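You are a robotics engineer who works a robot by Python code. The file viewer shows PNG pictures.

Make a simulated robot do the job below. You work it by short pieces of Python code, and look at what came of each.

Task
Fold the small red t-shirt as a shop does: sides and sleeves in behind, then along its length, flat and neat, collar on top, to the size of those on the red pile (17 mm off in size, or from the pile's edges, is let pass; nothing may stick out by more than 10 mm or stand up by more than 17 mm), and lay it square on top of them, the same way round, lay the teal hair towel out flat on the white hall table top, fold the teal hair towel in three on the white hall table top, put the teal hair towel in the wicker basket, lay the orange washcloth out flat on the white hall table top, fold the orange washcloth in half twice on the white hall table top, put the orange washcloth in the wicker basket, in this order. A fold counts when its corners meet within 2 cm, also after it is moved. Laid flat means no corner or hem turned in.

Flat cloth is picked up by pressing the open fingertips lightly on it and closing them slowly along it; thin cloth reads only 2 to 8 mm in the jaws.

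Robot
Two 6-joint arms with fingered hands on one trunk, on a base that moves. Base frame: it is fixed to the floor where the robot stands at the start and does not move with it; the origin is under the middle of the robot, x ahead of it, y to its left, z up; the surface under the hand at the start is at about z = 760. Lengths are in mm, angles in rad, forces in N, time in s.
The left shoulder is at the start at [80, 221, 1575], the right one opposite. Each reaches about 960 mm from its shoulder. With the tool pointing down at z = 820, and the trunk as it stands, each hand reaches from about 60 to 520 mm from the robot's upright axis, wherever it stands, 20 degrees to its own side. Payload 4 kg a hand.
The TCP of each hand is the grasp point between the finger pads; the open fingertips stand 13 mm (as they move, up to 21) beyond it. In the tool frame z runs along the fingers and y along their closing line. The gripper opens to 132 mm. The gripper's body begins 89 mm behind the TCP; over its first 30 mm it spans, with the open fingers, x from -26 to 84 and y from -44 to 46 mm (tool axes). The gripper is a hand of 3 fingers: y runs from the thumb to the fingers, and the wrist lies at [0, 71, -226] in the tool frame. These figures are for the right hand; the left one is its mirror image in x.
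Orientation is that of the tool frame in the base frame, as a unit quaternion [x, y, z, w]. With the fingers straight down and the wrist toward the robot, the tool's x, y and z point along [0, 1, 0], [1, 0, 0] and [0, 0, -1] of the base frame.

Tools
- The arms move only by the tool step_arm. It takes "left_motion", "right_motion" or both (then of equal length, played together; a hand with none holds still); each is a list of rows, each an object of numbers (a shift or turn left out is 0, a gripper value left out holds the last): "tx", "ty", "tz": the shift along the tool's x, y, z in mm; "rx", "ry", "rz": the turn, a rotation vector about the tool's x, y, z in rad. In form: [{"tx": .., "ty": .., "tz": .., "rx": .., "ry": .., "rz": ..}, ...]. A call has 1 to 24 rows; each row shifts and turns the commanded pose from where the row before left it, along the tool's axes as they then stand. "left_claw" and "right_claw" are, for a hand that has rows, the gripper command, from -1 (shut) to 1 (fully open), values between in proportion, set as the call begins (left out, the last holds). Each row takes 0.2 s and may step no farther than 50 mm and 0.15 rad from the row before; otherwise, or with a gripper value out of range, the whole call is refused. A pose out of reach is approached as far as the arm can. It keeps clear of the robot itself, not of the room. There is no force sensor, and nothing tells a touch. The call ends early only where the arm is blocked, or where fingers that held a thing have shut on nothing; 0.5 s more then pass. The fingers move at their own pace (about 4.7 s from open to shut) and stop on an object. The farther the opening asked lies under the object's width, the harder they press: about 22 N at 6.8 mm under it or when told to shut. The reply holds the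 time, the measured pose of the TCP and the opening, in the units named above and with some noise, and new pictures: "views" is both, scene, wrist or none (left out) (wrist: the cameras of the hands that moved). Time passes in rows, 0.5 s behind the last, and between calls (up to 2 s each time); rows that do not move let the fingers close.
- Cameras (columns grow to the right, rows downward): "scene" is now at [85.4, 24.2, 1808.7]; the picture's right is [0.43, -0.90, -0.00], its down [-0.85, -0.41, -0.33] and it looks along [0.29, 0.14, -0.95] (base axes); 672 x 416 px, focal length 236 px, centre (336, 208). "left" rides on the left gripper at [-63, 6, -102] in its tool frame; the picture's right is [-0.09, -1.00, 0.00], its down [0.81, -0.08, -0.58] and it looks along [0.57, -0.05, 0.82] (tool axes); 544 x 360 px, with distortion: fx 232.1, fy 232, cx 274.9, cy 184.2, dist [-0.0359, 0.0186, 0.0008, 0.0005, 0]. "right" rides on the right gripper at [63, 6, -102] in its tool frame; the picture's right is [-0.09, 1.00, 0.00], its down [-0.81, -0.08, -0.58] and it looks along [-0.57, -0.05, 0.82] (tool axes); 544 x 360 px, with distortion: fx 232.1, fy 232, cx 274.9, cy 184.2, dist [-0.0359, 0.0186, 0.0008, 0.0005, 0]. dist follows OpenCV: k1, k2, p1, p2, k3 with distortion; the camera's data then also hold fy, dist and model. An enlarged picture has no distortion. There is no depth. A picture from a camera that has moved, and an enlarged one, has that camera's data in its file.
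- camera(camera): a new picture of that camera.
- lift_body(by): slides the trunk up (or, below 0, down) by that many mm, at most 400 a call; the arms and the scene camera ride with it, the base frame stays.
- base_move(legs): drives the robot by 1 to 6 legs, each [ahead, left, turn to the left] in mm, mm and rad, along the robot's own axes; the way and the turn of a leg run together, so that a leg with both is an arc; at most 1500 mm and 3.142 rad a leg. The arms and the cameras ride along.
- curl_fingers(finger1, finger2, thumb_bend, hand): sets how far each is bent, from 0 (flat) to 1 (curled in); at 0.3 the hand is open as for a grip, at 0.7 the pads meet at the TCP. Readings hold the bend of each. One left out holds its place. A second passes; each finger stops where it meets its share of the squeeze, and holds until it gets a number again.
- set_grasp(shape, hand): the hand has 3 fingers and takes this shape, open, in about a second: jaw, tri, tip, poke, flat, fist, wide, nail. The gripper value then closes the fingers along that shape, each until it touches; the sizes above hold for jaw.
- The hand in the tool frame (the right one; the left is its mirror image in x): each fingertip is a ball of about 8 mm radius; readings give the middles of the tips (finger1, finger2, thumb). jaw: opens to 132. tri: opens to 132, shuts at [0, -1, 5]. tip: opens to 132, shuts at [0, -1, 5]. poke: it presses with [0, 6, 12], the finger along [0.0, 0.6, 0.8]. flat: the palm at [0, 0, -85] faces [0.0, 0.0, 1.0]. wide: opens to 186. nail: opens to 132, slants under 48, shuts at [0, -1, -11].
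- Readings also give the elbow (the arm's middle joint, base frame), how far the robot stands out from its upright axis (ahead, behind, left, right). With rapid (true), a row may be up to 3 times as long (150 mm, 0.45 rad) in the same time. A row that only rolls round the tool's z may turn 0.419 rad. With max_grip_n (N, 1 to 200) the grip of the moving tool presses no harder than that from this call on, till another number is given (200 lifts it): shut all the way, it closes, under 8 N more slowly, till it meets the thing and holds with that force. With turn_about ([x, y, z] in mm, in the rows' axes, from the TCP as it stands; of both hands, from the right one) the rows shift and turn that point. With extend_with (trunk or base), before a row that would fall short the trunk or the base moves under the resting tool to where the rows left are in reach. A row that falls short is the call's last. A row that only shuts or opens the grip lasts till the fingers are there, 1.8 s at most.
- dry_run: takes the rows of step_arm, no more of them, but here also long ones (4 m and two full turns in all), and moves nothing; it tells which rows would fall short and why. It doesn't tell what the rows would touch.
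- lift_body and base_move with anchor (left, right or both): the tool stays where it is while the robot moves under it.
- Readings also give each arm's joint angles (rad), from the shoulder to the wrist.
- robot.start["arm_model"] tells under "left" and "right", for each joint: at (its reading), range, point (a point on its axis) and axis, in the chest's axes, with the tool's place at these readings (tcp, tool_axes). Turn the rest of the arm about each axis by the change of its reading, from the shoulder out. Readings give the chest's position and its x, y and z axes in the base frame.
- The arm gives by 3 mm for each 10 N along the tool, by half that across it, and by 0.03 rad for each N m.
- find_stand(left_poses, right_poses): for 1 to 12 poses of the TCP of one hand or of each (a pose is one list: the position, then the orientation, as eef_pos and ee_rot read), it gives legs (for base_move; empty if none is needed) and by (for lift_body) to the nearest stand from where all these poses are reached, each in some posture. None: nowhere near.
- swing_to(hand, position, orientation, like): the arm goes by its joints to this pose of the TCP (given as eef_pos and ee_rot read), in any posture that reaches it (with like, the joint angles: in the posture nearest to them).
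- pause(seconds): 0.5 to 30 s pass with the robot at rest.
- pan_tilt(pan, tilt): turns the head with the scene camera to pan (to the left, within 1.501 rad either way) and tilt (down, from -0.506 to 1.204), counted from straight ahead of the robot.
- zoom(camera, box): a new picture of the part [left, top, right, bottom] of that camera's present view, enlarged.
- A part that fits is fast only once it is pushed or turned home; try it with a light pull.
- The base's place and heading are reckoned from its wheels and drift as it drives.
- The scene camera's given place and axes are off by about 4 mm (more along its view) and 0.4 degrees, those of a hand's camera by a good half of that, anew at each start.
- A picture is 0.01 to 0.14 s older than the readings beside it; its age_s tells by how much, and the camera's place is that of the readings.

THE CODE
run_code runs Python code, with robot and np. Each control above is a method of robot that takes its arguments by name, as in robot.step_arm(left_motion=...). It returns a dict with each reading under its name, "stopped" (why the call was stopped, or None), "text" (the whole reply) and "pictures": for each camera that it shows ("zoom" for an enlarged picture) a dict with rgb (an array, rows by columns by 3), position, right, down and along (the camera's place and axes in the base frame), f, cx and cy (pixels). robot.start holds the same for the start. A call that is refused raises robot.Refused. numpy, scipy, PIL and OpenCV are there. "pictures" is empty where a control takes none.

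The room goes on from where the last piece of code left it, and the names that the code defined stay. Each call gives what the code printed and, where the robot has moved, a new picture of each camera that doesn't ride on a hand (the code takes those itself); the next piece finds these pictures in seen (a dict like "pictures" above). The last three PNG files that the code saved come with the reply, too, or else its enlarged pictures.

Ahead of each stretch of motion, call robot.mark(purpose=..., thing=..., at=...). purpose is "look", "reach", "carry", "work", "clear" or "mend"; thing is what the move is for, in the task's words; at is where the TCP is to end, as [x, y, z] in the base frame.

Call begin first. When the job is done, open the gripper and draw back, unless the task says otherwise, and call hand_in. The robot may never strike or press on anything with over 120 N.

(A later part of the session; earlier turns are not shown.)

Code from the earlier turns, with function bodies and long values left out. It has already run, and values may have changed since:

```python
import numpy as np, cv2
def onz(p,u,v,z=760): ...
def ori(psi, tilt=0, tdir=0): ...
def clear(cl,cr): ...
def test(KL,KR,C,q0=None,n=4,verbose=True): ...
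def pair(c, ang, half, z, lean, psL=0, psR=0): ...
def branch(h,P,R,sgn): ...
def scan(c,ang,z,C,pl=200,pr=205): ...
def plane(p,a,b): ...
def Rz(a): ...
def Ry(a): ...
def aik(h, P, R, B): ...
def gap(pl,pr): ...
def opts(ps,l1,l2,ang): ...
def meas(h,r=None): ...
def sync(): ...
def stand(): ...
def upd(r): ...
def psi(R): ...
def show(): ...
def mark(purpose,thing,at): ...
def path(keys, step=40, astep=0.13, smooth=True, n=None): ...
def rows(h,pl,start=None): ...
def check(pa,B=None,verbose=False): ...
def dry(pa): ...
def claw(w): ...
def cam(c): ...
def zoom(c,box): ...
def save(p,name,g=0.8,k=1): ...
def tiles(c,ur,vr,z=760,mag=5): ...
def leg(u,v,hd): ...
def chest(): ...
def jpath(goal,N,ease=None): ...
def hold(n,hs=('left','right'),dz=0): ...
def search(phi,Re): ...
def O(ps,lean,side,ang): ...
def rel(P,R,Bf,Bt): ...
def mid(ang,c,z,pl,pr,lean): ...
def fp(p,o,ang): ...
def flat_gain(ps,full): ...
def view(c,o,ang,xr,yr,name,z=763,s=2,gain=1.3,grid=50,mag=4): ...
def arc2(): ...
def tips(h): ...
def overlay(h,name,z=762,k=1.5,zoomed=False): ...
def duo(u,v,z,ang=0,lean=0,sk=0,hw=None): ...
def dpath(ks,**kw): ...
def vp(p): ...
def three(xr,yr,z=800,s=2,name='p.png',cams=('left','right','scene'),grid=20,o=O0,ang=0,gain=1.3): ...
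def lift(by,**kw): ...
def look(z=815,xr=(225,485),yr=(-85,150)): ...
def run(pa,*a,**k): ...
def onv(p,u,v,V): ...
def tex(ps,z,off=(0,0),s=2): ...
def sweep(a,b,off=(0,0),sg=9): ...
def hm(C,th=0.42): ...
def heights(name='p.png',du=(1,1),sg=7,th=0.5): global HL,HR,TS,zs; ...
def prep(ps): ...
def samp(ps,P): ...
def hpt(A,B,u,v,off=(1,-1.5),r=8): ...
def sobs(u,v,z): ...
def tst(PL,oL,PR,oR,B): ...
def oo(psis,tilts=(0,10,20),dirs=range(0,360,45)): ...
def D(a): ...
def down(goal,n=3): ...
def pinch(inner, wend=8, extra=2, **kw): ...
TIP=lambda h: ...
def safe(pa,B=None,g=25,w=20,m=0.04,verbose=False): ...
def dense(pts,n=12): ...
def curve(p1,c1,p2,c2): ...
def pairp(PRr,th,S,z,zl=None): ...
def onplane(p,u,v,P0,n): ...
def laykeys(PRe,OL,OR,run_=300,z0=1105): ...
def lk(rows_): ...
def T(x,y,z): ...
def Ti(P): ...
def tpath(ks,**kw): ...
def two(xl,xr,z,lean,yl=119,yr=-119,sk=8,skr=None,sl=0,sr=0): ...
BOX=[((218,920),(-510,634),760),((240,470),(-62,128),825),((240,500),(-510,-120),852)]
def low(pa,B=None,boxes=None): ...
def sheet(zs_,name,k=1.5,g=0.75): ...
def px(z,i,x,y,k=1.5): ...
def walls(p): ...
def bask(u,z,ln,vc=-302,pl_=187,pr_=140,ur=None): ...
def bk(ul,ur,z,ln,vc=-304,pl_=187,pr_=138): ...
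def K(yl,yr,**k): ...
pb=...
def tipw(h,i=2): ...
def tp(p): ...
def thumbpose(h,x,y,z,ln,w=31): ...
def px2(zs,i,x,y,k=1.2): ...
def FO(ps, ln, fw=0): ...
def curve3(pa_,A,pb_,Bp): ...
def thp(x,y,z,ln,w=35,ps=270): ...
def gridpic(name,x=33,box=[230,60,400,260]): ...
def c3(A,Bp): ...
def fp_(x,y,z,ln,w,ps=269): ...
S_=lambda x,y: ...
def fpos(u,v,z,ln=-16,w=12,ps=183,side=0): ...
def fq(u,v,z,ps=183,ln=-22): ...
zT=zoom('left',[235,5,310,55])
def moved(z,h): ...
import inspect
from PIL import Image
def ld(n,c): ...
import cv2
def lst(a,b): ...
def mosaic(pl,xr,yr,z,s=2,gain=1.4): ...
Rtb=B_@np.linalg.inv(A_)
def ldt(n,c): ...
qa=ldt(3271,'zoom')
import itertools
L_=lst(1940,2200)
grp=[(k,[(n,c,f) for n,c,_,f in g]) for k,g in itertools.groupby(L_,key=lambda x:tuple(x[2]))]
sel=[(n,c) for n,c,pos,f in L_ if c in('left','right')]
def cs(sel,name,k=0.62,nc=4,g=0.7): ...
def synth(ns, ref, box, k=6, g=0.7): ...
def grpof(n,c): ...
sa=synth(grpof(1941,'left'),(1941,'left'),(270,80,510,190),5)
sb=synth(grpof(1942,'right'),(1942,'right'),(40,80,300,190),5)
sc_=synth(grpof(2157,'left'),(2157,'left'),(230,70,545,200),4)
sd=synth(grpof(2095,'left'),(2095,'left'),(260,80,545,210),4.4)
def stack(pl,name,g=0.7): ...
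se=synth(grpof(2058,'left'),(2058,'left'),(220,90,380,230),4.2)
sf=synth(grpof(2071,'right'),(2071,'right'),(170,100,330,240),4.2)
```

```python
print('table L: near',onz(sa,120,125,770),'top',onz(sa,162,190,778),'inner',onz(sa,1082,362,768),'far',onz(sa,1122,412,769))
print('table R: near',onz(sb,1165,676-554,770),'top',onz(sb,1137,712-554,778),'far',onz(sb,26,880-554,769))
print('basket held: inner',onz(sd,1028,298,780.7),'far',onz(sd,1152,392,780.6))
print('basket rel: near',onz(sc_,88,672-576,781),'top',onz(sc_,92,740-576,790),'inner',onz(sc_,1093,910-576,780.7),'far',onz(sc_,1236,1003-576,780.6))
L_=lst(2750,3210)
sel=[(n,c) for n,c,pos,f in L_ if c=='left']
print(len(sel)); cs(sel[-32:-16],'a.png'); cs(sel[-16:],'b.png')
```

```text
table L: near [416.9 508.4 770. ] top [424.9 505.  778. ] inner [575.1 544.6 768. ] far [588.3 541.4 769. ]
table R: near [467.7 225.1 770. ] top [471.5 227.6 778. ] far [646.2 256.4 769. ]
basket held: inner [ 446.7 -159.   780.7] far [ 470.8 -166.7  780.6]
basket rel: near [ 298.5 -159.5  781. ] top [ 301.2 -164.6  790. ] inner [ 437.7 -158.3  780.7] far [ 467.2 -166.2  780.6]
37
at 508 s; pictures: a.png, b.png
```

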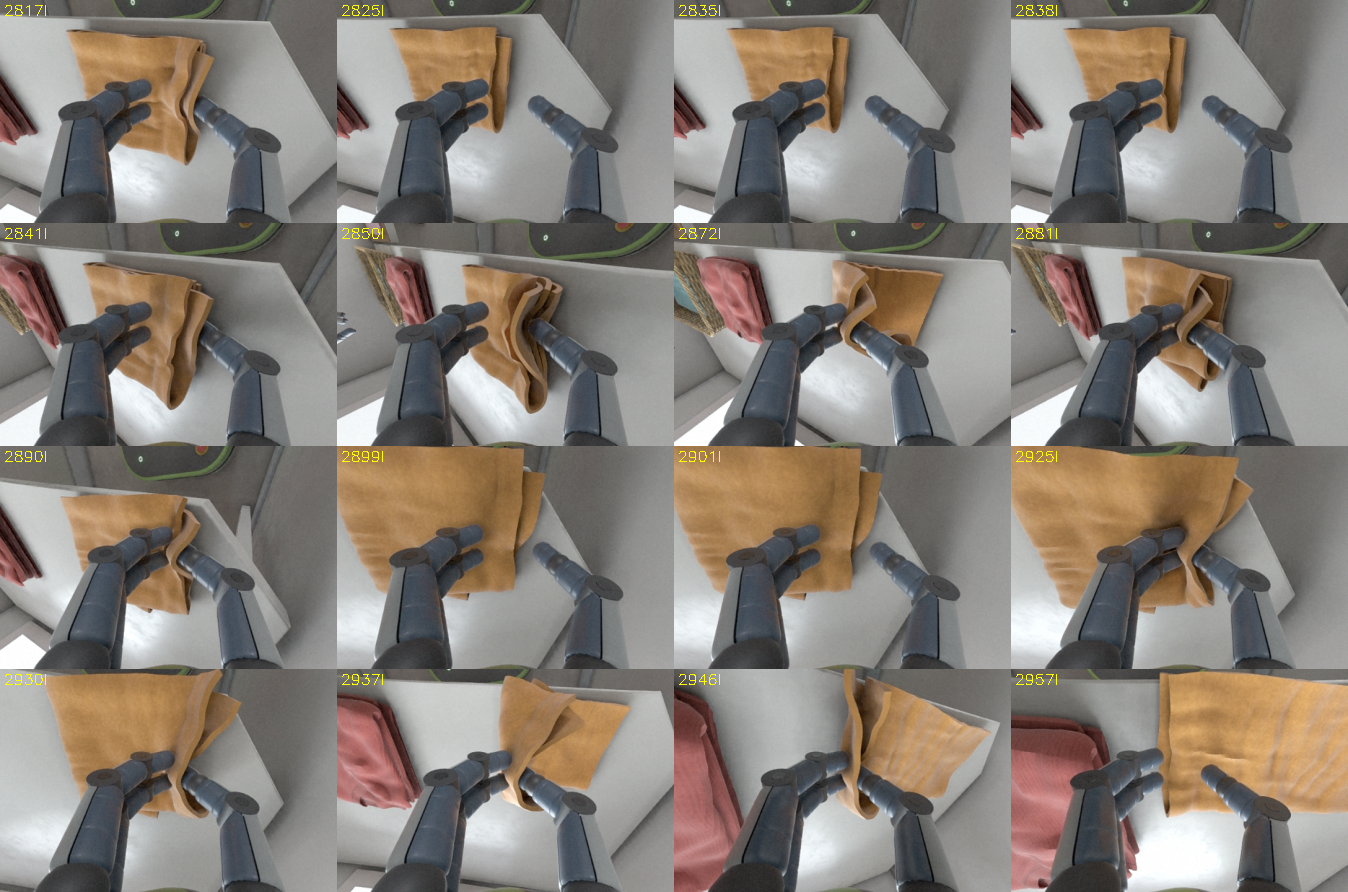

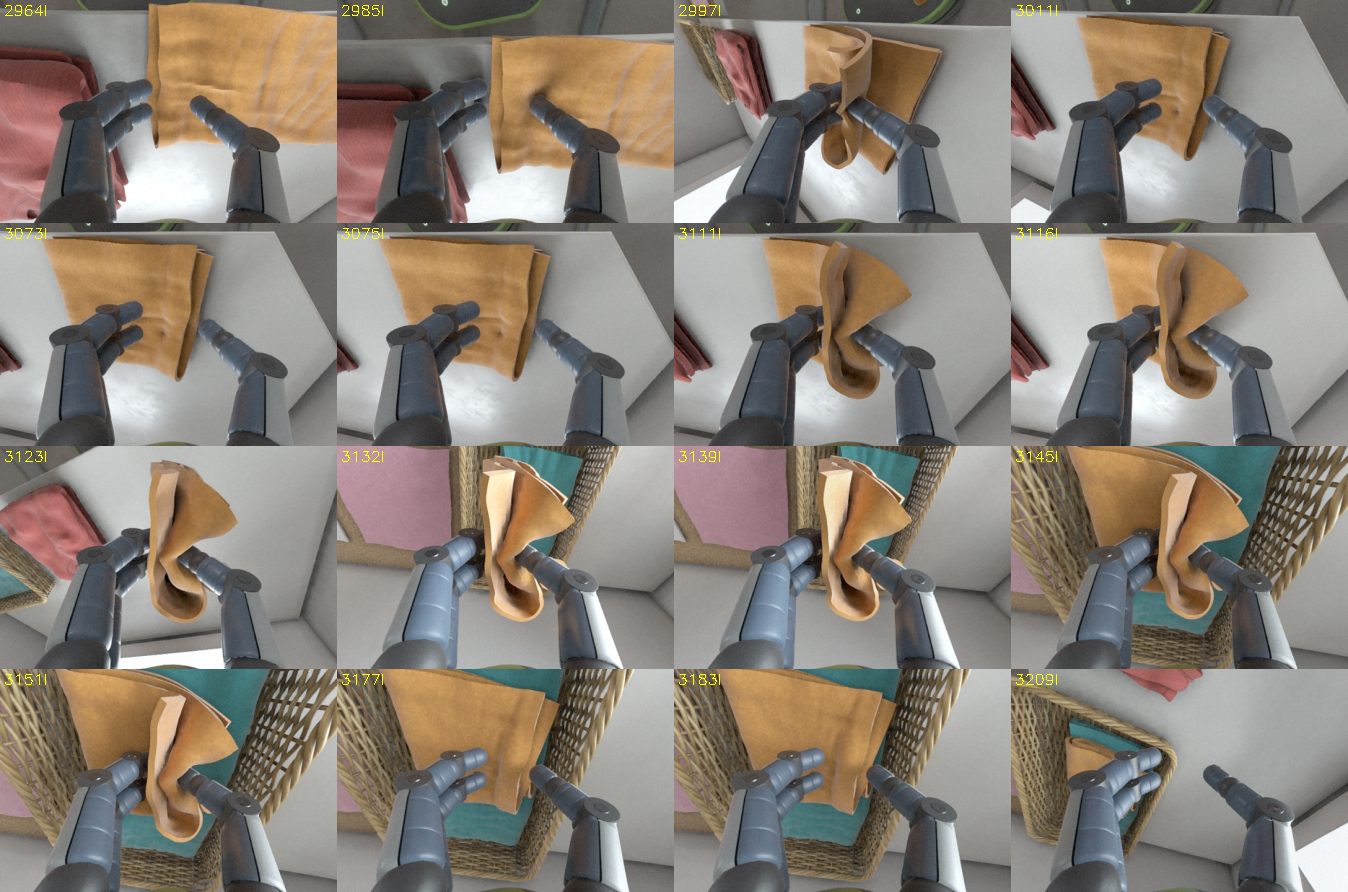

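```python
Rk=ori(180,25,205)
print(np.round(Rk,2) if isinstance(Rk,np.ndarray) else Rk)
def M(R): return R if isinstance(R,np.ndarray) else R.as_matrix()
def kp(c,R=Rk,off=(0,8,5)): return (np.array(c,float)-M(R)@np.array(off,float),R)
pa=path({'left':[kp((420,-160,850)),kp((428,-155,800)),kp((428,-155,782)),kp((452,-155,782))]})
print(check(pa,verbose=True))
print(safe(pa))
print([ (np.round(onz(zT,x/2,y/2,782),1)) for x,y in [(0,152),(150,178),(318,203)]],[np.round(onz(zT,x/2,y/2,787),1) for x,y in [(0,247),(320,315),(600,372)]])
print([ (np.round(onz(qa,x/2,y/2,782),1)) for x,y in [(0,22),(200,55),(330,70),(440,80),(600,120),(775,148)]])
print([ (np.round(onz(qa,x/2,y/2,787),1)) for x,y in [(0,42),(200,80),(440,132),(600,165),(775,207)]])
```

```text
7],
        [  52.3, -215.6, 1043.9],
        [  58.6, -225.5, 1027. ],
        [  64.8, -235.4, 1010.2],
        [  71.1, -245.3,  993.4],
        [  77.4, -255.2,  976.5],
        [  83.7, -265.1,  959.7],
        [  83.6, -265. ,  934.7],
        [  83.6, -265. ,  918. ],
        [  83.5, -264.9,  901.4],
        [  83.5, -264.8,  884.7],
        [  83.4, -264.8,  868. ],
        [  83.4, -264.7,  851.4],
        [  83.3, -264.7,  834.7],
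        [  83.6, -265. ,  939.7],
        [  74.7, -269.5,  939.7],
        [  65.7, -274.1,  939.7],
        [  56.7, -278.6,  939.7],
        [  47.7, -283.1,  939.7],
        [  38.7, -287.6,  939.7],
        [  29.8, -292.1,  939.8]],

       [[   5.2, -191.5, 1425.7],
        [ -39.1, -176. , 1383.9],
        [ -83.4, -160.5, 1342.1],
        [-127.7, -145.1, 1300.4],
        [-171.9, -129.6, 1258.6],
        [-216.2, -114.2, 1216.8],
        [-260.5,  -98.7, 1175. ],
        [-260.5,  -98.7, 1175. ],
        [-209.4, -116.5, 1156. ],
        [-158.3, -134.4, 1136.9],
        [-107.3, -152.2, 1117.8],
        [ -56.2, -170. , 1098.8],
        [  -5.1, -187.9, 1079.7],
        [  46. , -205.7, 1060.7],
        [  46. , -205.7, 1060.7],
        [  52.3, -215.6, 1043.9],
        [  58.6, -225.5, 1027. ],
        [  64.8, -235.4, 1010.2],
        [  71.1, -245.3,  993.4],
        [  77.4, -255.2,  976.5],
        [  83.7, -265.1,  959.7],
        [  83.6, -265. ,  934.7],
        [  83.6, -265. ,  918. ],
        [  83.5, -264.9,  901.4],
        [  83.5, -264.8,  884.7],
        [  83.4, -264.8,  868. ],
        [  83.4, -264.7,  851.4],
        [  83.3, -264.7,  834.7],
        [  83.6, -265. ,  939.7],
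        [  74.7, -269.5,  939.7],
        [  65.7, -274.1,  939.7],
        [  56.7, -278.6,  939.7],
        [  47.7, -283.1,  939.7],
        [  38.7, -287.6,  939.7],
        [  29.8, -292.1,  939.8]],

       [[   5.2, -191.5, 1425.7],
        [ -39.1, -176. , 1383.9],
        [ -83.4, -160.5, 1342.1],
        [-127.7, -145.1, 1300.4],
        [-171.9, -129.6, 1258.6],
        [-216.2, -114.2, 1216.8],
        [-260.5,  -98.7, 1175. ],
        [-260.5,  -98.7, 1175. ],
        [-209.4, -116.5, 1156. ],
        [-158.3, -134.4, 1136.9],
        [-107.3, -152.2, 1117.8],
        [ -56.2, -170. , 1098.8],
        [  -5.1, -187.9, 1079.7],
        [  46. , -205.7, 1060.7],
        [  46. , -205.7, 1060.7],
        [  52.3, -215.6, 1043.9],
        [  58.6, -225.5, 1027. ],
        [  64.8, -235.4, 1010.2],
        [  71.1, -245.3,  993.4],
        [  77.4, -255.2,  976.5],
        [  83.7, -265.1,  959.7],
        [  83.6, -265. ,  934.7],
        [  83.6, -265. ,  918. ],
        [  83.5, -264.9,  901.4],
        [  83.5, -264.8,  884.7],
        [  83.4, -264.8,  868. ],
        [  83.4, -264.7,  851.4],
        [  83.3, -264.7,  834.7],
        [  83.6, -265. ,  939.7],
        [  74.7, -269.5,  939.7],
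        [  65.7, -274.1,  939.7],
        [  56.7, -278.6,  939.7],
        [  47.7, -283.1,  939.7],
        [  38.7, -287.6,  939.7],
        [  29.8, -292.1,  939.8]],

       [[   5.2, -191.5, 1425.7],
        [ -39.1, -176. , 1383.9],
        [ -83.4, -160.5, 1342.1],
        [-127.7, -145.1, 1300.4],
        [-171.9, -129.6, 1258.6],
        [-216.2, -114.2, 1216.8],
        [-260.5,  -98.7, 1175. ],
        [-260.5,  -98.7, 1175. ],
        [-209.4, -116.5, 1156. ],
        [-158.3, -134.4, 1136.9],
        [-107.3, -152.2, 1117.8],
        [ -56.2, -170. , 1098.8],
        [  -5.1, -187.9, 1079.7],
        [  46. , -205.7, 1060.7],
        [  46. , -205.7, 1060.7],
        [  52.3, -215.6, 1043.9],
        [  58.6, -225.5, 1027. ],
        [  64.8, -235.4, 1010.2],
        [  71.1, -245.3,  993.4],
        [  77.4, -255.2,  976.5],
        [  83.7, -265.1,  959.7],
        [  83.6, -265. ,  934.7],
        [  83.6, -265. ,  918. ],
        [  83.5, -264.9,  901.4],
        [  83.5, -264.8,  884.7],
        [  83.4, -264.8,  868. ],
        [  83.4, -264.7,  851.4],
        [  83.3, -264.7,  834.7],
        [  83.6, -265. ,  939.7],
        [  74.7, -269.5,  939.7],
        [  65.7, -274.1,  939.7],
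        [  56.7, -278.6,  939.7],
        [  47.7, -283.1,  939.7],
        [  38.7, -287.6,  939.7],
        [  29.8, -292.1,  939.8]],

       [[   5.2, -191.5, 1425.7],
        [ -39.1, -176. , 1383.9],
        [ -83.4, -160.5, 1342.1],
        [-127.7, -145.1, 1300.4],
        [-171.9, -129.6, 1258.6],
        [-216.2, -114.2, 1216.8],
        [-260.5,  -98.7, 1175. ],
        [-260.5,  -98.7, 1175. ],
        [-209.4, -116.5, 1156. ],
        [-158.3, -134.4, 1136.9],
        [-107.3, -152.2, 1117.8],
        [ -56.2, -170. , 1098.8],
        [  -5.1, -187.9, 1079.7],
        [  46. , -205.7, 1060.7],
        [  46. , -205.7, 1060.7],
        [  52.3, -215.6, 1043.9],
        [  58.6, -225.5, 1027. ],
        [  64.8, -235.4, 1010.2],
        [  71.1, -245.3,  993.4],
        [  77.4, -255.2,  976.5],
        [  83.7, -265.1,  959.7],
        [  83.6, -265. ,  934.7],
        [  83.6, -265. ,  918. ],
        [  83.5, -264.9,  901.4],
        [  83.5, -264.8,  884.7],
        [  83.4, -264.8,  868. ],
        [  83.4, -264.7,  851.4],
        [  83.3, -264.7,  834.7],
        [  83.6, -265. ,  939.7],
        [  74.7, -269.5,  939.7],
        [  65.7, -274.1,  939.7],
        [  56.7, -278.6,  939.7],
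        [  47.7, -283.1,  939.7],
        [  38.7, -287.6,  939.7],
        [  29.8, -292.1,  939.8]],

       [[   5.2, -191.5, 1425.7],
        [ -39.1, -176. , 1383.9],
        [ -83.4, -160.5, 1342.1],
        [-127.7, -145.1, 1300.4],
        [-171.9, -129.6, 1258.6],
        [-216.2, -114.2, 1216.8],
        [-260.5,  -98.7, 1175. ],
        [-260.5,  -98.7, 1175. ],
        [-209.4, -116.5, 1156. ],
        [-158.3, -134.4, 1136.9],
        [-107.3, -152.2, 1117.8],
        [ -56.2, -170. , 1098.8],
        [  -5.1, -187.9, 1079.7],
        [  46. , -205.7, 1060.7],
        [  46. , -205.7, 1060.7],
        [  52.3, -215.6, 1043.9],
        [  58.6, -225.5, 1027. ],
        [  64.8, -235.4, 1010.2],
        [  71.1, -245.3,  993.4],
        [  77.4, -255.2,  976.5],
        [  83.7, -265.1,  959.7],
        [  83.6, -265. ,  934.7],
        [  83.6, -265. ,  918. ],
        [  83.5, -264.9,  901.4],
        [  83.5, -264.8,  884.7],
        [  83.4, -264.8,  868. ],
        [  83.4, -264.7,  851.4],
        [  83.3, -264.7,  834.7],
        [  83.6, -265. ,  939.7],
        [  74.7, -269.5,  939.7],
        [  65.7, -274.1,  939.7],
        [  56.7, -278.6,  939.7],
        [  47.7, -283.1,  939.7],
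        [  38.7, -287.6,  939.7],
        [  29.8, -292.1,  939.8]]]))}
rows 6 margin L 0.50@5 R 0.20@0 gap 116@4 wall 202@0 jump 0.15 0.00
{'left': [(array([ 391.9, -166.9,  870.9]), array([[ 0. , -1. ,  0.1],
       [-1. , -0. ,  0.1],
       [-0.1, -0.1, -1. ]])), (array([ 408.1, -165. ,  867.5]), array([[ 0. , -1. ,  0.2],
       [-1. ,  0. ,  0.1],
       [-0.1, -0.2, -1. ]])), (array([ 420.5, -162.6,  861.8]), array([[ 0. , -0.9,  0.3],
       [-1. ,  0. ,  0.2],
       [-0.2, -0.3, -0.9]])), (array([ 429.2, -159.3,  846.5]), array([[ 0. , -0.9,  0.4],
       [-1. ,  0. ,  0.2],
       [-0.2, -0.4, -0.9]])), (array([ 433.5, -156.2,  802.8]), array([[ 0. , -0.9,  0.4],
       [-1. ,  0. ,  0.2],
       [-0.2, -0.4, -0.9]])), (array([ 457.5, -156.2,  789.6]), array([[ 0. , -0.9,  0.4],
       [-1. ,  0. ,  0.2],
       [-0.2, -0.4, -0.9]]))]}
[array([ 423.8, -160.4,  782. ]), array([ 431. , -160.4,  782. ]), array([ 439.3, -160.2,  782. ])] [array([ 422.8, -164. ,  787. ]), array([ 438.2, -164.5,  787. ]), array([ 452.9, -164.9,  787. ])]
[array([ 375. , -161.2,  782. ]), array([ 389.7, -161. ,  782. ]), array([ 399.9, -160.4,  782. ]), array([ 409. , -159.7,  782. ]), array([ 423. , -160.4,  782. ]), array([ 439.5, -160.1,  782. ])]
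[array([ 375. , -162.4,  787. ]), array([ 389.3, -162.6,  787. ]), array([ 408.1, -163.3,  787. ]), array([ 421.9, -163.7,  787. ]), array([ 438.4, -164.6,  787. ])]
at 508 s; pictures: none, as the robot has not moved
```

```python
se=synth(grpof(2058,'left'),(2058,'left'),(240,50,350,170),6)
sf=synth(grpof(2071,'right'),(2071,'right'),(195,60,305,180),6)
Image.fromarray((255*(np.hstack([se['rgb'],sf['rgb']])/255.)**0.7).astype(np.uint8)).save('a.png')
cs([(2009,'zoom'),(2010,'zoom')],'b.png',k=1.25,nc=2)
Lz=[x for x in lst(2009,2092) if x[2][2]>1400]
print([(n,c,f) for n,c,_,f in Lz])
sg=synth(grpof(2121,'right'),(2121,'right'),(60,70,330,250),4.5)
stack([sg],'c.png')
```

```text
[(2011, 'scene', 236), (2017, 'zoom', 703), (2018, 'scene', 236), (2021, 'zoom', 984), (2022, 'scene', 236), (2055, 'scene', 236), (2056, 'zoom', 946), (2057, 'zoom', 946), (2087, 'scene', 236), (2088, 'zoom', 946), (2089, 'zoom', 946), (2090, 'scene', 236)]
at 508 s; pictures: a.png, b.png, c.png
```

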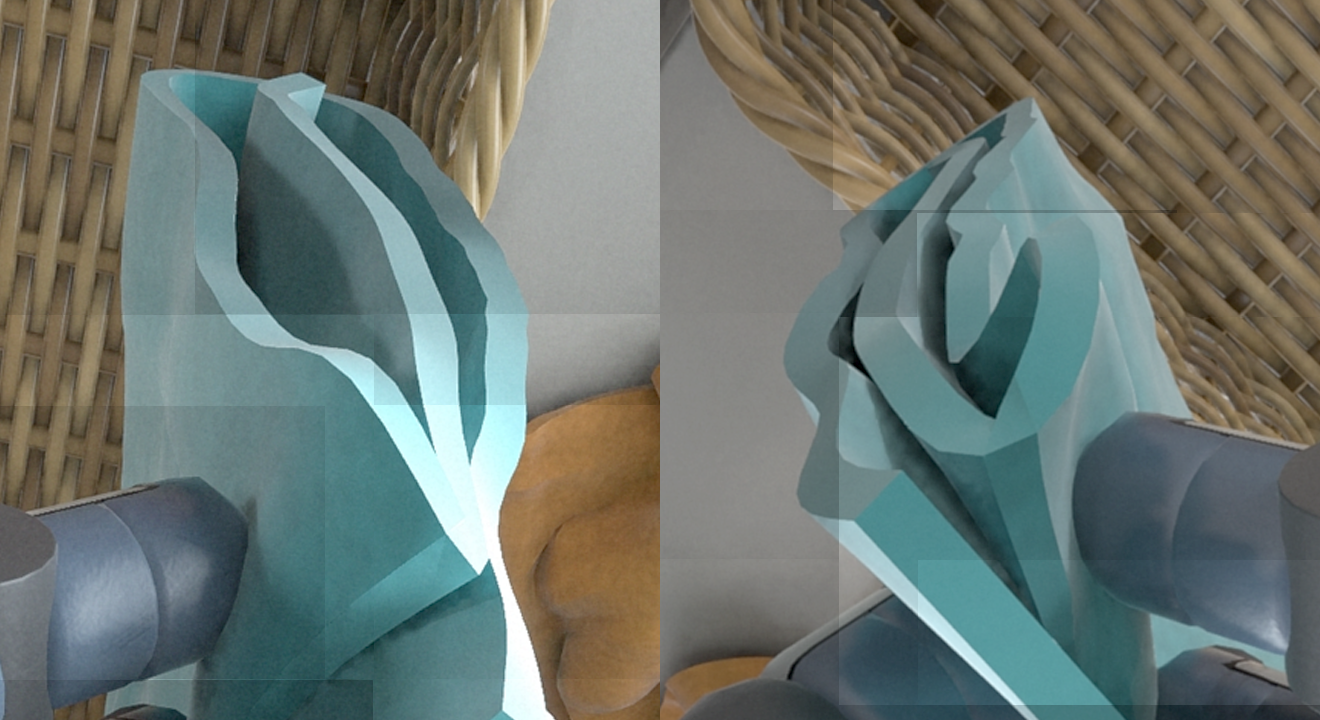

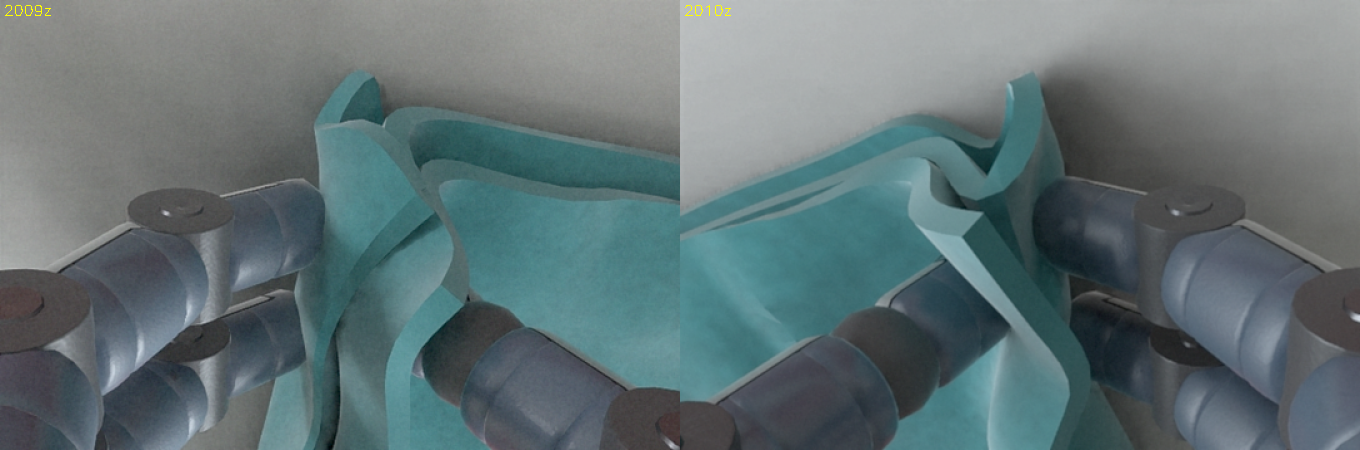

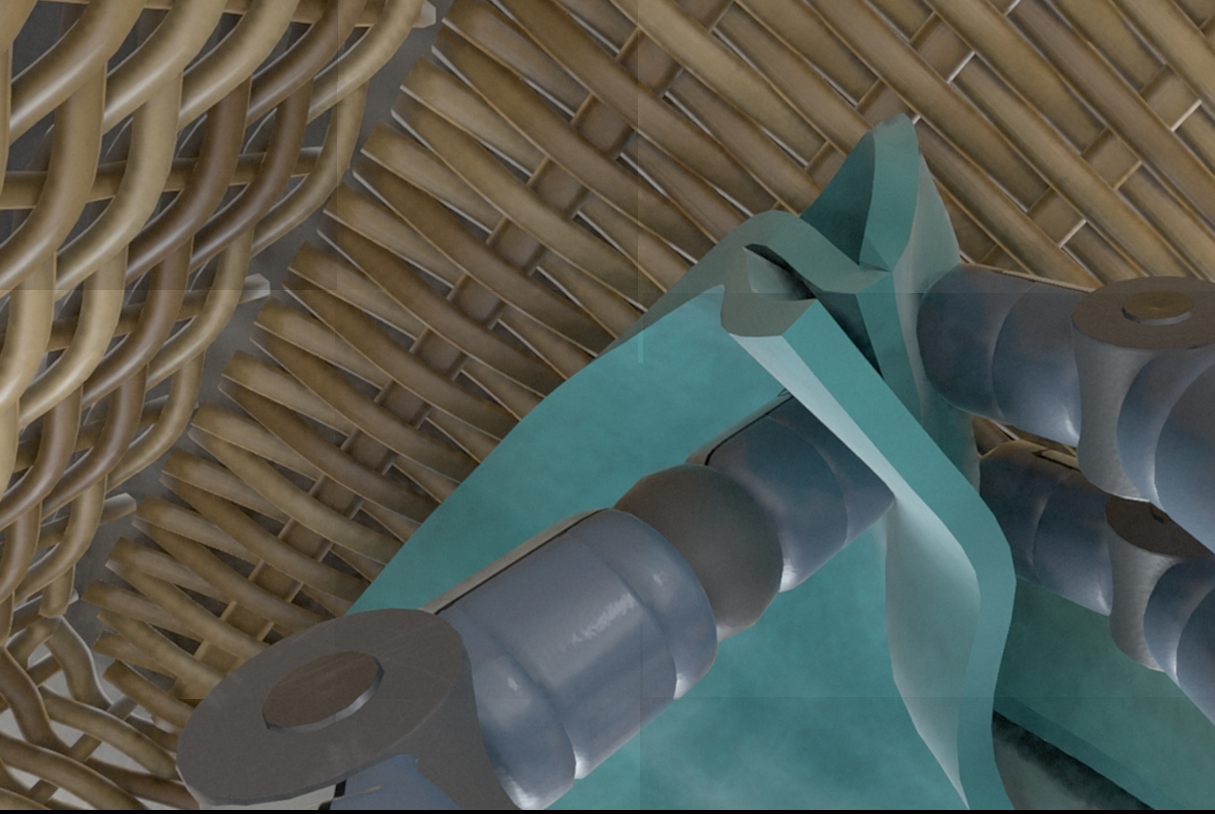

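```python
import io,contextlib
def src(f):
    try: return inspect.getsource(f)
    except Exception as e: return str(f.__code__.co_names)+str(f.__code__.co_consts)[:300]
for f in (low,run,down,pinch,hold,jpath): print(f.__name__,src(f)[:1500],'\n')
```

```text
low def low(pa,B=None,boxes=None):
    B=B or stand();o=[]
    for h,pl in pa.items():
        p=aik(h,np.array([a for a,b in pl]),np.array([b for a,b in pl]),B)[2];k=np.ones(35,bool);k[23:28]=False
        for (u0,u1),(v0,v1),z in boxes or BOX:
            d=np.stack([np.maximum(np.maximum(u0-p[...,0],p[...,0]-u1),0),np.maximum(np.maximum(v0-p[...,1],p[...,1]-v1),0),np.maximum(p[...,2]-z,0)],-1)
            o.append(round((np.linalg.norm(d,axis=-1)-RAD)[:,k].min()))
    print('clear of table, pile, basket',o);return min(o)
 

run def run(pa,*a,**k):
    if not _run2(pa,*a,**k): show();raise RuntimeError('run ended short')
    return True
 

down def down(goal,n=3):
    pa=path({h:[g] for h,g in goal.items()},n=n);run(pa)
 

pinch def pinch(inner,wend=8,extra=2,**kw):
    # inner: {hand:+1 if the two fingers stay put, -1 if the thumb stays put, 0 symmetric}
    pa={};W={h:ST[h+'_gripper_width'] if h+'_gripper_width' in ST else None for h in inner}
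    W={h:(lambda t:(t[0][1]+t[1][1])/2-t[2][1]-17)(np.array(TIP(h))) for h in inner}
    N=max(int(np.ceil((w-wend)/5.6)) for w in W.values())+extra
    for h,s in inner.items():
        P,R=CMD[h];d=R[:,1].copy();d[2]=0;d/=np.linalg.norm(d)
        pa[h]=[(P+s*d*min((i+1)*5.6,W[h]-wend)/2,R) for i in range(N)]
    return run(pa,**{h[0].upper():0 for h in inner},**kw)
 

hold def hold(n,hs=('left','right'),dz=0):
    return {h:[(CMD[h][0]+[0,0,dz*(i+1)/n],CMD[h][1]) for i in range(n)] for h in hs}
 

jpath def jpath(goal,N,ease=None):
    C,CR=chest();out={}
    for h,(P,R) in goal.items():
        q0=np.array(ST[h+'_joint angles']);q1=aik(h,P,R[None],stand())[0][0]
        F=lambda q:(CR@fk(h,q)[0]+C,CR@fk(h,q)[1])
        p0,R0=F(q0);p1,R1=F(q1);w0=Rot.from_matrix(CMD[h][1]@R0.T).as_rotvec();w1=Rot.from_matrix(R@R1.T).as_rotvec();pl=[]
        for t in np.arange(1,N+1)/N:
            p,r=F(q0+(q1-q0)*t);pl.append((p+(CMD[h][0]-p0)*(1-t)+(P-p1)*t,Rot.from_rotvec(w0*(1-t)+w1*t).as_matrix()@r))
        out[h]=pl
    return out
at 508 s; pictures: none, as the robot has not moved
```

```python
RLs=ori(180,5,0); RRs=ori(166,3,0)
v3=lambda *a:np.array(a,float)
pa=path({'left':[(v3(380,-172,860),ori(180,2,0)),(v3(386,-177,818),RLs)],
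 'right':[(v3(150,-290,888),ori(135)),(v3(260,-352,905),ori(155)),(v3(365,-398,888),RRs),(v3(388,-405,850),RRs),(v3(388,-405,818),RRs)]},step=38)
_=safe(pa); low(pa); print(BOX)
print([np.round(p_).tolist() for p_,_ in pa['right']])
pb={'left':[(v3(386,-177,793),RLs),(v3(405,-177,793),RLs)],'right':[(v3(388,-405,793),RRs),(v3(408,-405,793),RRs)]}
_=check(pb); low(pb)
```

```text
Traceback (most recent call last):
  File "code290", line 3, in <module>
    pa=path({'left':[(v3(380,-172,860),ori(180,2,0)),(v3(386,-177,818),RLs)],
  File "code13", line 31, in path
    Pk=np.array([a for a,b in k]);P=PchipInterpolator(s,Pk)(t) if smooth and m>2 else np.stack([np.interp(t,s,Pk[:,i]) for i in range(3)],1)
                                    ~~~~~~~~~~~~~~~~~^^^^^^
ValueError: The length of `y` along `axis`=0 doesn't match the length of `x`
at 508 s; pictures: none, as the robot has not moved
```

```python
def p2(keys,n):
    o={}
    for h,k in keys.items(): o.update(path({h:k},n=n))
    return o
pa=p2({'left':[(v3(380,-172,860),ori(180,2,0)),(v3(386,-177,818),RLs)],
 'right':[(v3(150,-290,888),ori(135)),(v3(260,-352,905),ori(155)),(v3(365,-398,888),RRs),(v3(388,-405,850),RRs),(v3(388,-405,818),RRs)]},12)
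_=safe(pa); low(pa); print(BOX)
print([np.round(p_).tolist() for p_,_ in pa['right']])
pb={'left':[(v3(386,-177,793),RLs),(v3(405,-177,793),RLs)],'right':[(v3(388,-405,793),RRs),(v3(408,-405,793),RRs)]}
_=check(pb); low(pb)
```

```text
rows 12 margin L 0.50@0 R -0.12@4 gap 87@11 wall 32@11 jump 0.02 6.13
rows 12 margin L 0.50@0 R -0.12@4 gap 87@11 wall 32@11 jump 0.02 6.13
0 [-0.86, 0.11, 1.67, -0.64, -1.51, -1.98] 0.50 [0.06, -0.91, 2.36, -0.43, -0.87, -2.44] 0.21 145 190
1 [-0.85, 0.12, 1.65, -0.62, -1.5, -1.99] 0.51 [0.11, -0.84, 2.4, -0.31, -0.92, -2.65] 0.16 127 175
2 [-0.84, 0.12, 1.63, -0.61, -1.49, -2.0] 0.52 [0.15, -0.75, 2.4, -0.2, -0.98, -2.83] 0.16 112 159
3 [-0.83, 0.13, 1.62, -0.6, -1.48, -1.99] 0.53 [0.2, -0.65, 2.38, -0.09, -1.04, -3.01] -0.01 101 139
4 [-0.83, 0.13, 1.6, -0.6, -1.46, -1.99] 0.54 [0.24, -0.54, 2.34, 0.01, -1.11, 3.13] -0.12 94 117
5 [-0.83, 0.14, 1.58, -0.59, -1.45, -1.99] 0.55 [0.26, -0.43, 2.29, 0.09, -1.16, 3.01] -0.01 93 97
6 [-0.82, 0.14, 1.57, -0.59, -1.44, -1.98] 0.56 [0.25, -0.32, 2.21, 0.13, -1.21, 2.94] 0.06 95 79
7 [-0.82, 0.14, 1.55, -0.58, -1.43, -1.98] 0.57 [0.24, -0.21, 2.11, 0.15, -1.24, 2.9] 0.10 100 62
8 [-0.81, 0.15, 1.53, -0.57, -1.42, -1.98] 0.59 [0.23, -0.11, 2.0, 0.17, -1.25, 2.86] 0.14 98 47
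9 [-0.81, 0.15, 1.52, -0.57, -1.41, -1.97] 0.60 [0.22, -0.04, 1.9, 0.19, -1.24, 2.82] 0.18 93 37
10 [-0.81, 0.15, 1.5, -0.56, -1.4, -1.97] 0.61 [0.2, -0.01, 1.77, 0.19, -1.14, 2.82] 0.19 87 32
11 [-0.8, 0.15, 1.48, -0.56, -1.39, -1.96] 0.62 [0.2, -0.01, 1.68, 0.2, -1.04, 2.79] 0.21 87 32
Traceback (most recent call last):
  File "code291", line 7, in <module>
    _=safe(pa); low(pa); print(BOX)
  File "code111", line 5, in safe
    if G<g or Wl<w or M<m or J>1: check(pa,B,True);raise RuntimeError('unsafe %.0f %.0f %.2f %.2f'%(G,Wl,M,J))
                                                   ^^^^^^^^^^^^^^^^^^^^^^^^^^^^^^^^^^^^^^^^^^^^^^^^^^^^^^^^^^^
RuntimeError: unsafe 87 32 -0.12 6.13
at 508 s; pictures: none, as the robot has not moved
```

```python
RRs=ori(118,0,0)
pa=p2({'left':[(v3(380,-172,860),ori(180,2,0)),(v3(386,-177,818),RLs)],
 'right':[(v3(150,-290,888),ori(120)),(v3(260,-352,905),ori(118)),(v3(370,-405,888),RRs),(v3(395,-412,850),RRs),(v3(395,-412,818),RRs)]},12)
_=check(pa,verbose=True); low(pa); print(BOX)
print([np.round(p_).tolist() for p_,_ in pa['right']])
pb={'left':[(v3(386,-177,793),RLs),(v3(405,-177,793),RLs)],'right':[(v3(395,-412,793),RRs),(v3(415,-412,793),RRs)]}
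_=check(pb); low(pb)
```

```text
rows 12 margin L 0.50@0 R 0.17@1 gap 52@11 wall 59@11 jump 0.02 0.14
0 [-0.86, 0.11, 1.67, -0.64, -1.51, -1.98] 0.50 [-0.02, -0.89, 2.36, -0.53, -0.97, -2.24] 0.21 139 195
1 [-0.85, 0.12, 1.65, -0.62, -1.5, -1.99] 0.51 [-0.02, -0.81, 2.4, -0.5, -1.08, -2.3] 0.17 119 185
2 [-0.84, 0.12, 1.63, -0.61, -1.49, -2.0] 0.52 [0.0, -0.71, 2.39, -0.48, -1.16, -2.35] 0.17 101 173
3 [-0.83, 0.13, 1.62, -0.6, -1.48, -1.99] 0.53 [0.03, -0.61, 2.36, -0.45, -1.22, -2.41] 0.20 84 158
4 [-0.83, 0.13, 1.6, -0.6, -1.46, -1.99] 0.54 [0.06, -0.49, 2.32, -0.43, -1.27, -2.46] 0.25 71 140
5 [-0.83, 0.14, 1.58, -0.59, -1.45, -1.99] 0.55 [0.08, -0.39, 2.26, -0.42, -1.31, -2.49] 0.31 62 123
6 [-0.82, 0.14, 1.57, -0.59, -1.44, -1.98] 0.56 [0.09, -0.28, 2.18, -0.42, -1.33, -2.5] 0.39 59 106
7 [-0.82, 0.14, 1.55, -0.58, -1.43, -1.98] 0.57 [0.09, -0.18, 2.08, -0.41, -1.33, -2.51] 0.49 61 89
8 [-0.81, 0.15, 1.53, -0.57, -1.42, -1.98] 0.59 [0.09, -0.09, 1.97, -0.41, -1.32, -2.5] 0.50 60 74
9 [-0.81, 0.15, 1.52, -0.57, -1.41, -1.97] 0.60 [0.09, -0.03, 1.87, -0.42, -1.29, -2.48] 0.52 60 64
10 [-0.81, 0.15, 1.5, -0.56, -1.4, -1.97] 0.61 [0.08, 0.02, 1.74, -0.44, -1.2, -2.43] 0.57 53 59
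11 [-0.8, 0.15, 1.48, -0.56, -1.39, -1.96] 0.62 [0.08, 0.01, 1.64, -0.46, -1.11, -2.39] 0.62 52 59
clear of table, pile, basket [104, 86, 12, 104, 238, 12]
[((218, 920), (-510, 634), 760), ((240, 470), (-62, 128), 825), ((240, 500), (-510, -120), 852)]
[[108.0, -273.0, 861.0], [135.0, -283.0, 881.0], [163.0, -296.0, 891.0], [192.0, -312.0, 898.0], [223.0, -331.0, 903.0], [253.0, -348.0, 905.0], [285.0, -365.0, 904.0], [319.0, -383.0, 901.0], [350.0, -397.0, 894.0], [376.0, -407.0, 884.0], [395.0, -412.0, 853.0], [395.0, -412.0, 818.0]]
rows 2 margin L 0.68@0 R 0.65@0 gap 52@0 wall 59@0 jump 0.04 0.06
clear of table, pile, basket [79, 65, -13, 79, 257, -13]
at 508 s; pictures: none, as the robot has not moved
```

```python
mark('mend','teal hair towel',v3(386,-177,818))
_=safe(pa); run(pa); show()
za=zoom('left',[150,60,450,260]); save(za,'a.png',0.7,2)
zb=zoom('right',[100,30,460,270]); save(zb,'b.png',0.7,2)
```

```text
rows 12 margin L 0.50@0 R 0.17@1 gap 52@11 wall 59@11 jump 0.02 0.14
left [ 387.7 -175.3  818.2] err [1.7 1.7 0.2] psi 180 rot err 0.005 w 47.3 tips [[-12.2, 31.2, 5.8], [11.6, 31.0, 5.4], [1.1, -32.0, 4.3]] [0.56, 0.56, 0.55]
right [ 395.6 -411.   818.1] err [0.6 1.  0.1] psi 118 rot err 0.005 w 30.8 tips [[12.3, 23.3, 5.3], [-11.8, 23.6, 5.8], [0.1, -25.1, 4.1]] [0.61, 0.61, 0.6]
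stand [   3.3   44.1  -19.4 1425.4] t 511.3
at 512 s; pictures: scene, a.png, b.png
```

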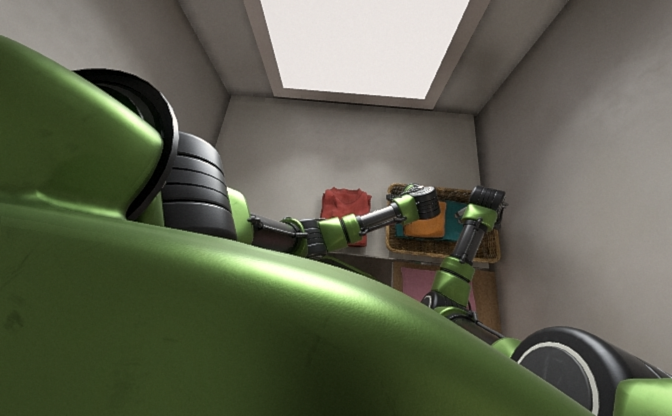

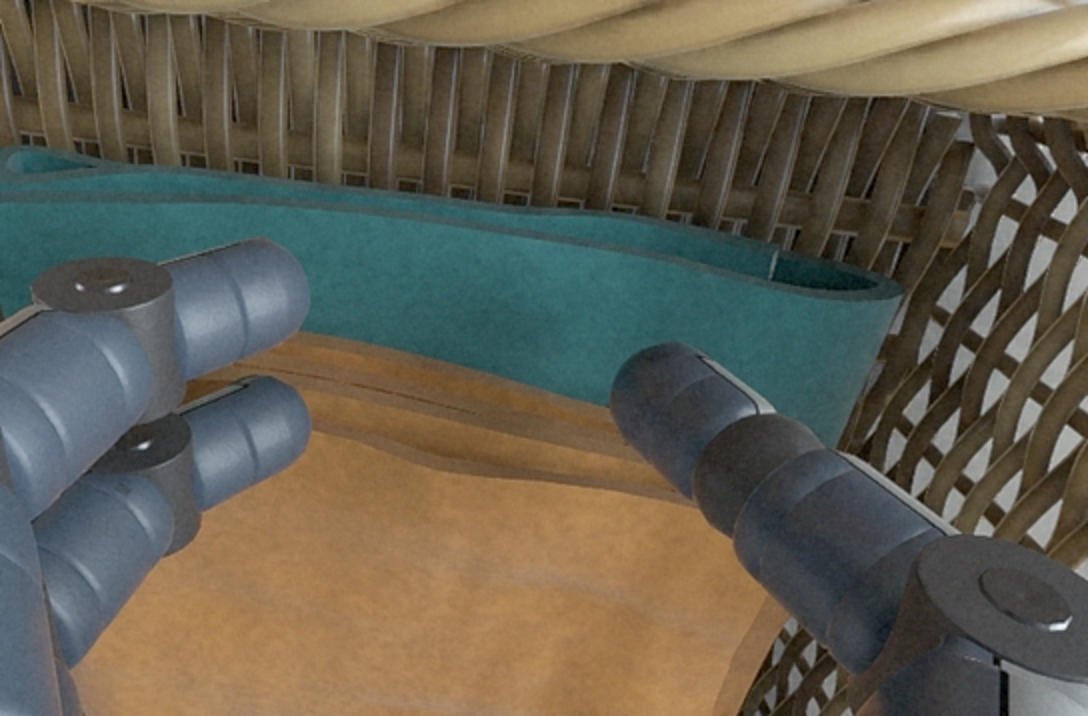

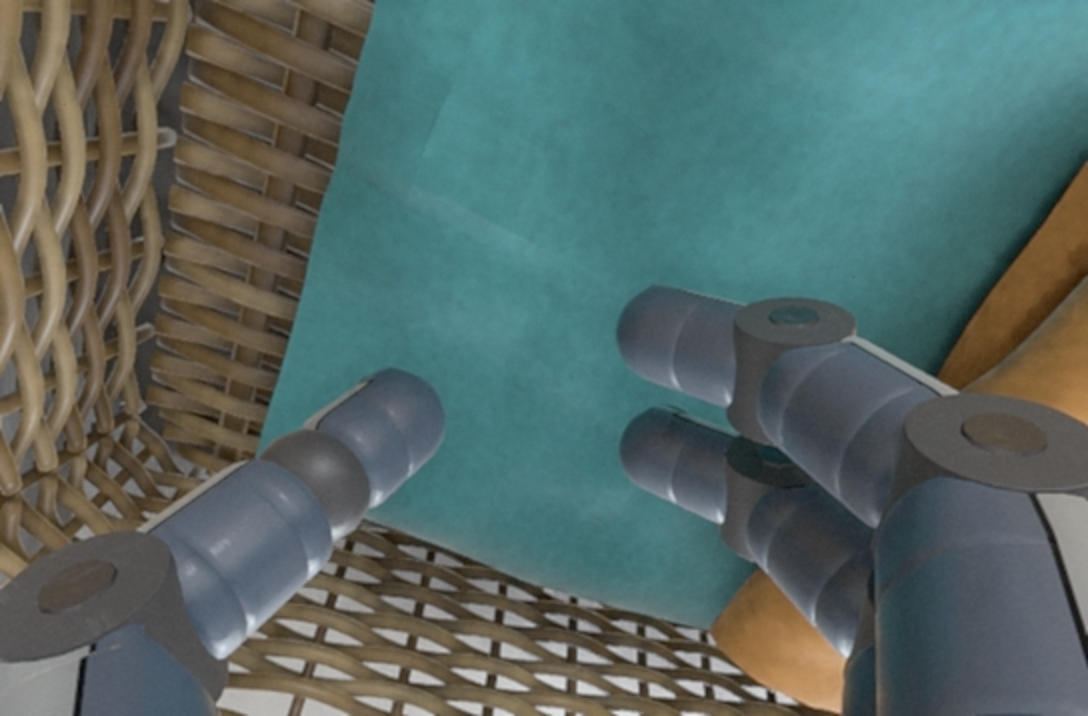

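```python
pr=cam('right'); save(pr,'a.png',0.7,2)
zc=zoom('right',[390,60,544,200]); save(zc,'b.png',0.7,2)
zd=zoom('left',[330,100,440,175]); save(zd,'c.png',0.7,2)
print(zd['position'])
```

```text
[ 390.2 -112.6  919.9]
at 512 s; pictures: a.png, b.png, c.png
```

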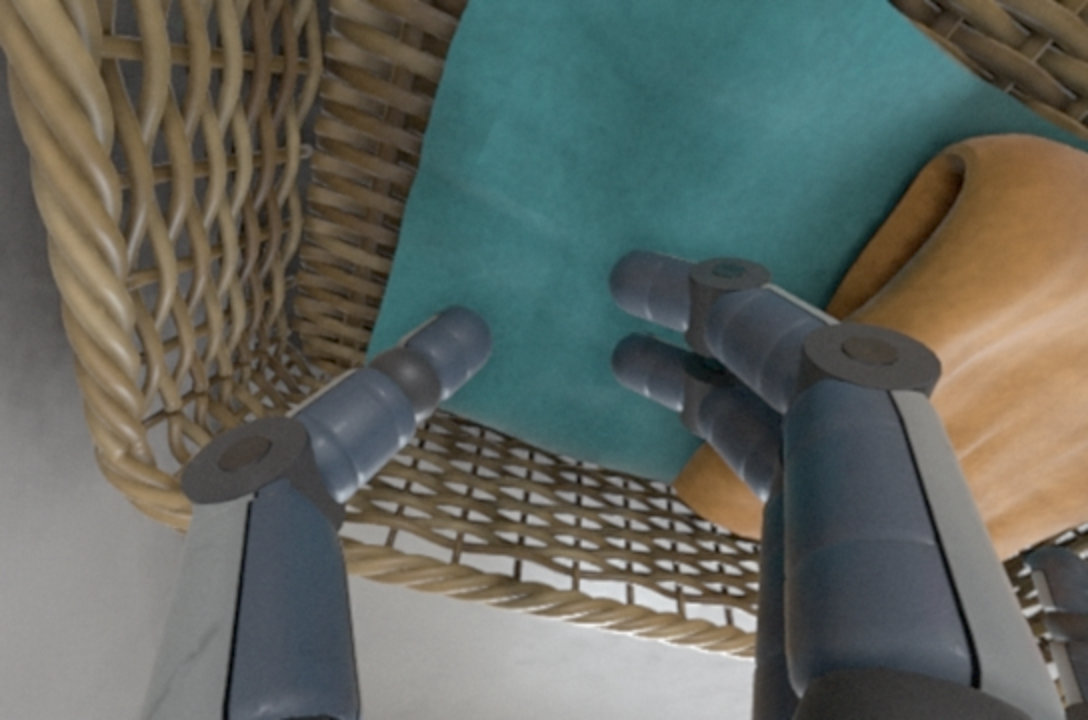

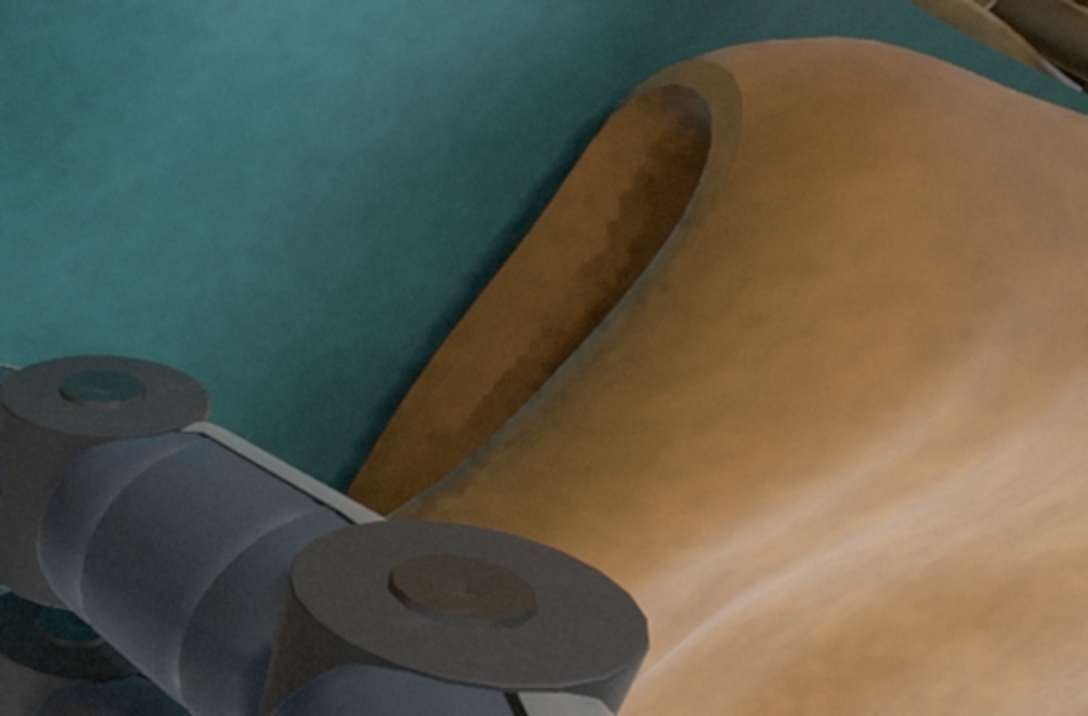

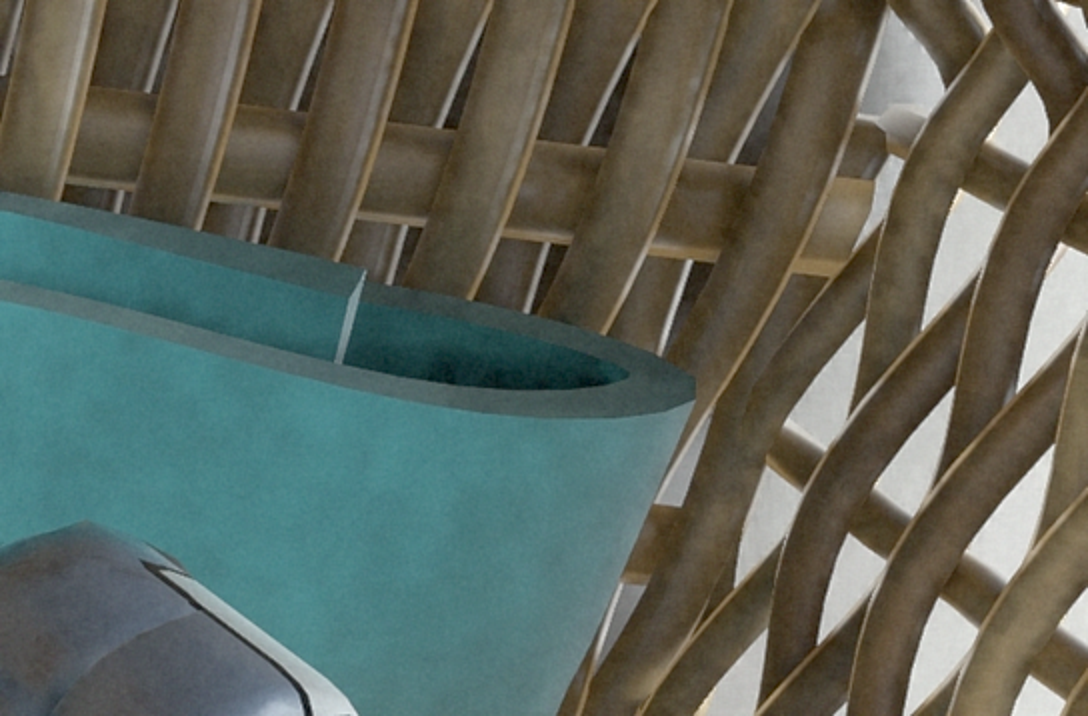

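```python
mark('mend','teal hair towel',v3(401,-177,795.5))
pb={'left':[(v3(386,-177,z),RLs) for z in (807,799,795.5,795.5)]+[(v3(386+d,-177,795.5),RLs) for d in (3,7,11,15)],
    'right':[(v3(395,-412,z),RRs) for z in (806,798,794,794)]+[(v3(395+d,-412,794),RRs) for d in (3,7,11,15)]}
run(pb); show()
za=zoom('left',[110,60,490,310]); save(za,'a.png',0.7,2)
zd=zoom('left',[330,100,460,186]); save(zd,'c.png',0.7,2)
pr=cam('right'); save(pr,'b.png',0.7,2)
```

```text
left [ 402.2 -175.5  796.3] err [1.2 1.5 0.8] psi 180 rot err 0.002 w 44.5 tips [[-12.2, 31.2, 5.8], [11.6, 31.0, 5.4], [0.9, -32.0, 4.7]] [0.56, 0.56, 0.57]
right [ 409.9 -410.8  794.8] err [-0.1  1.2  0.8] psi 118 rot err 0.007 w 28.0 tips [[12.3, 23.3, 5.3], [-12.4, 23.4, 5.9], [0.3, -24.4, 5.0]] [0.61, 0.61, 0.62]
stand [   3.2   44.1  -19.4 1425.4] t 513.8
at 514 s; pictures: scene, a.png, c.png, b.png
```

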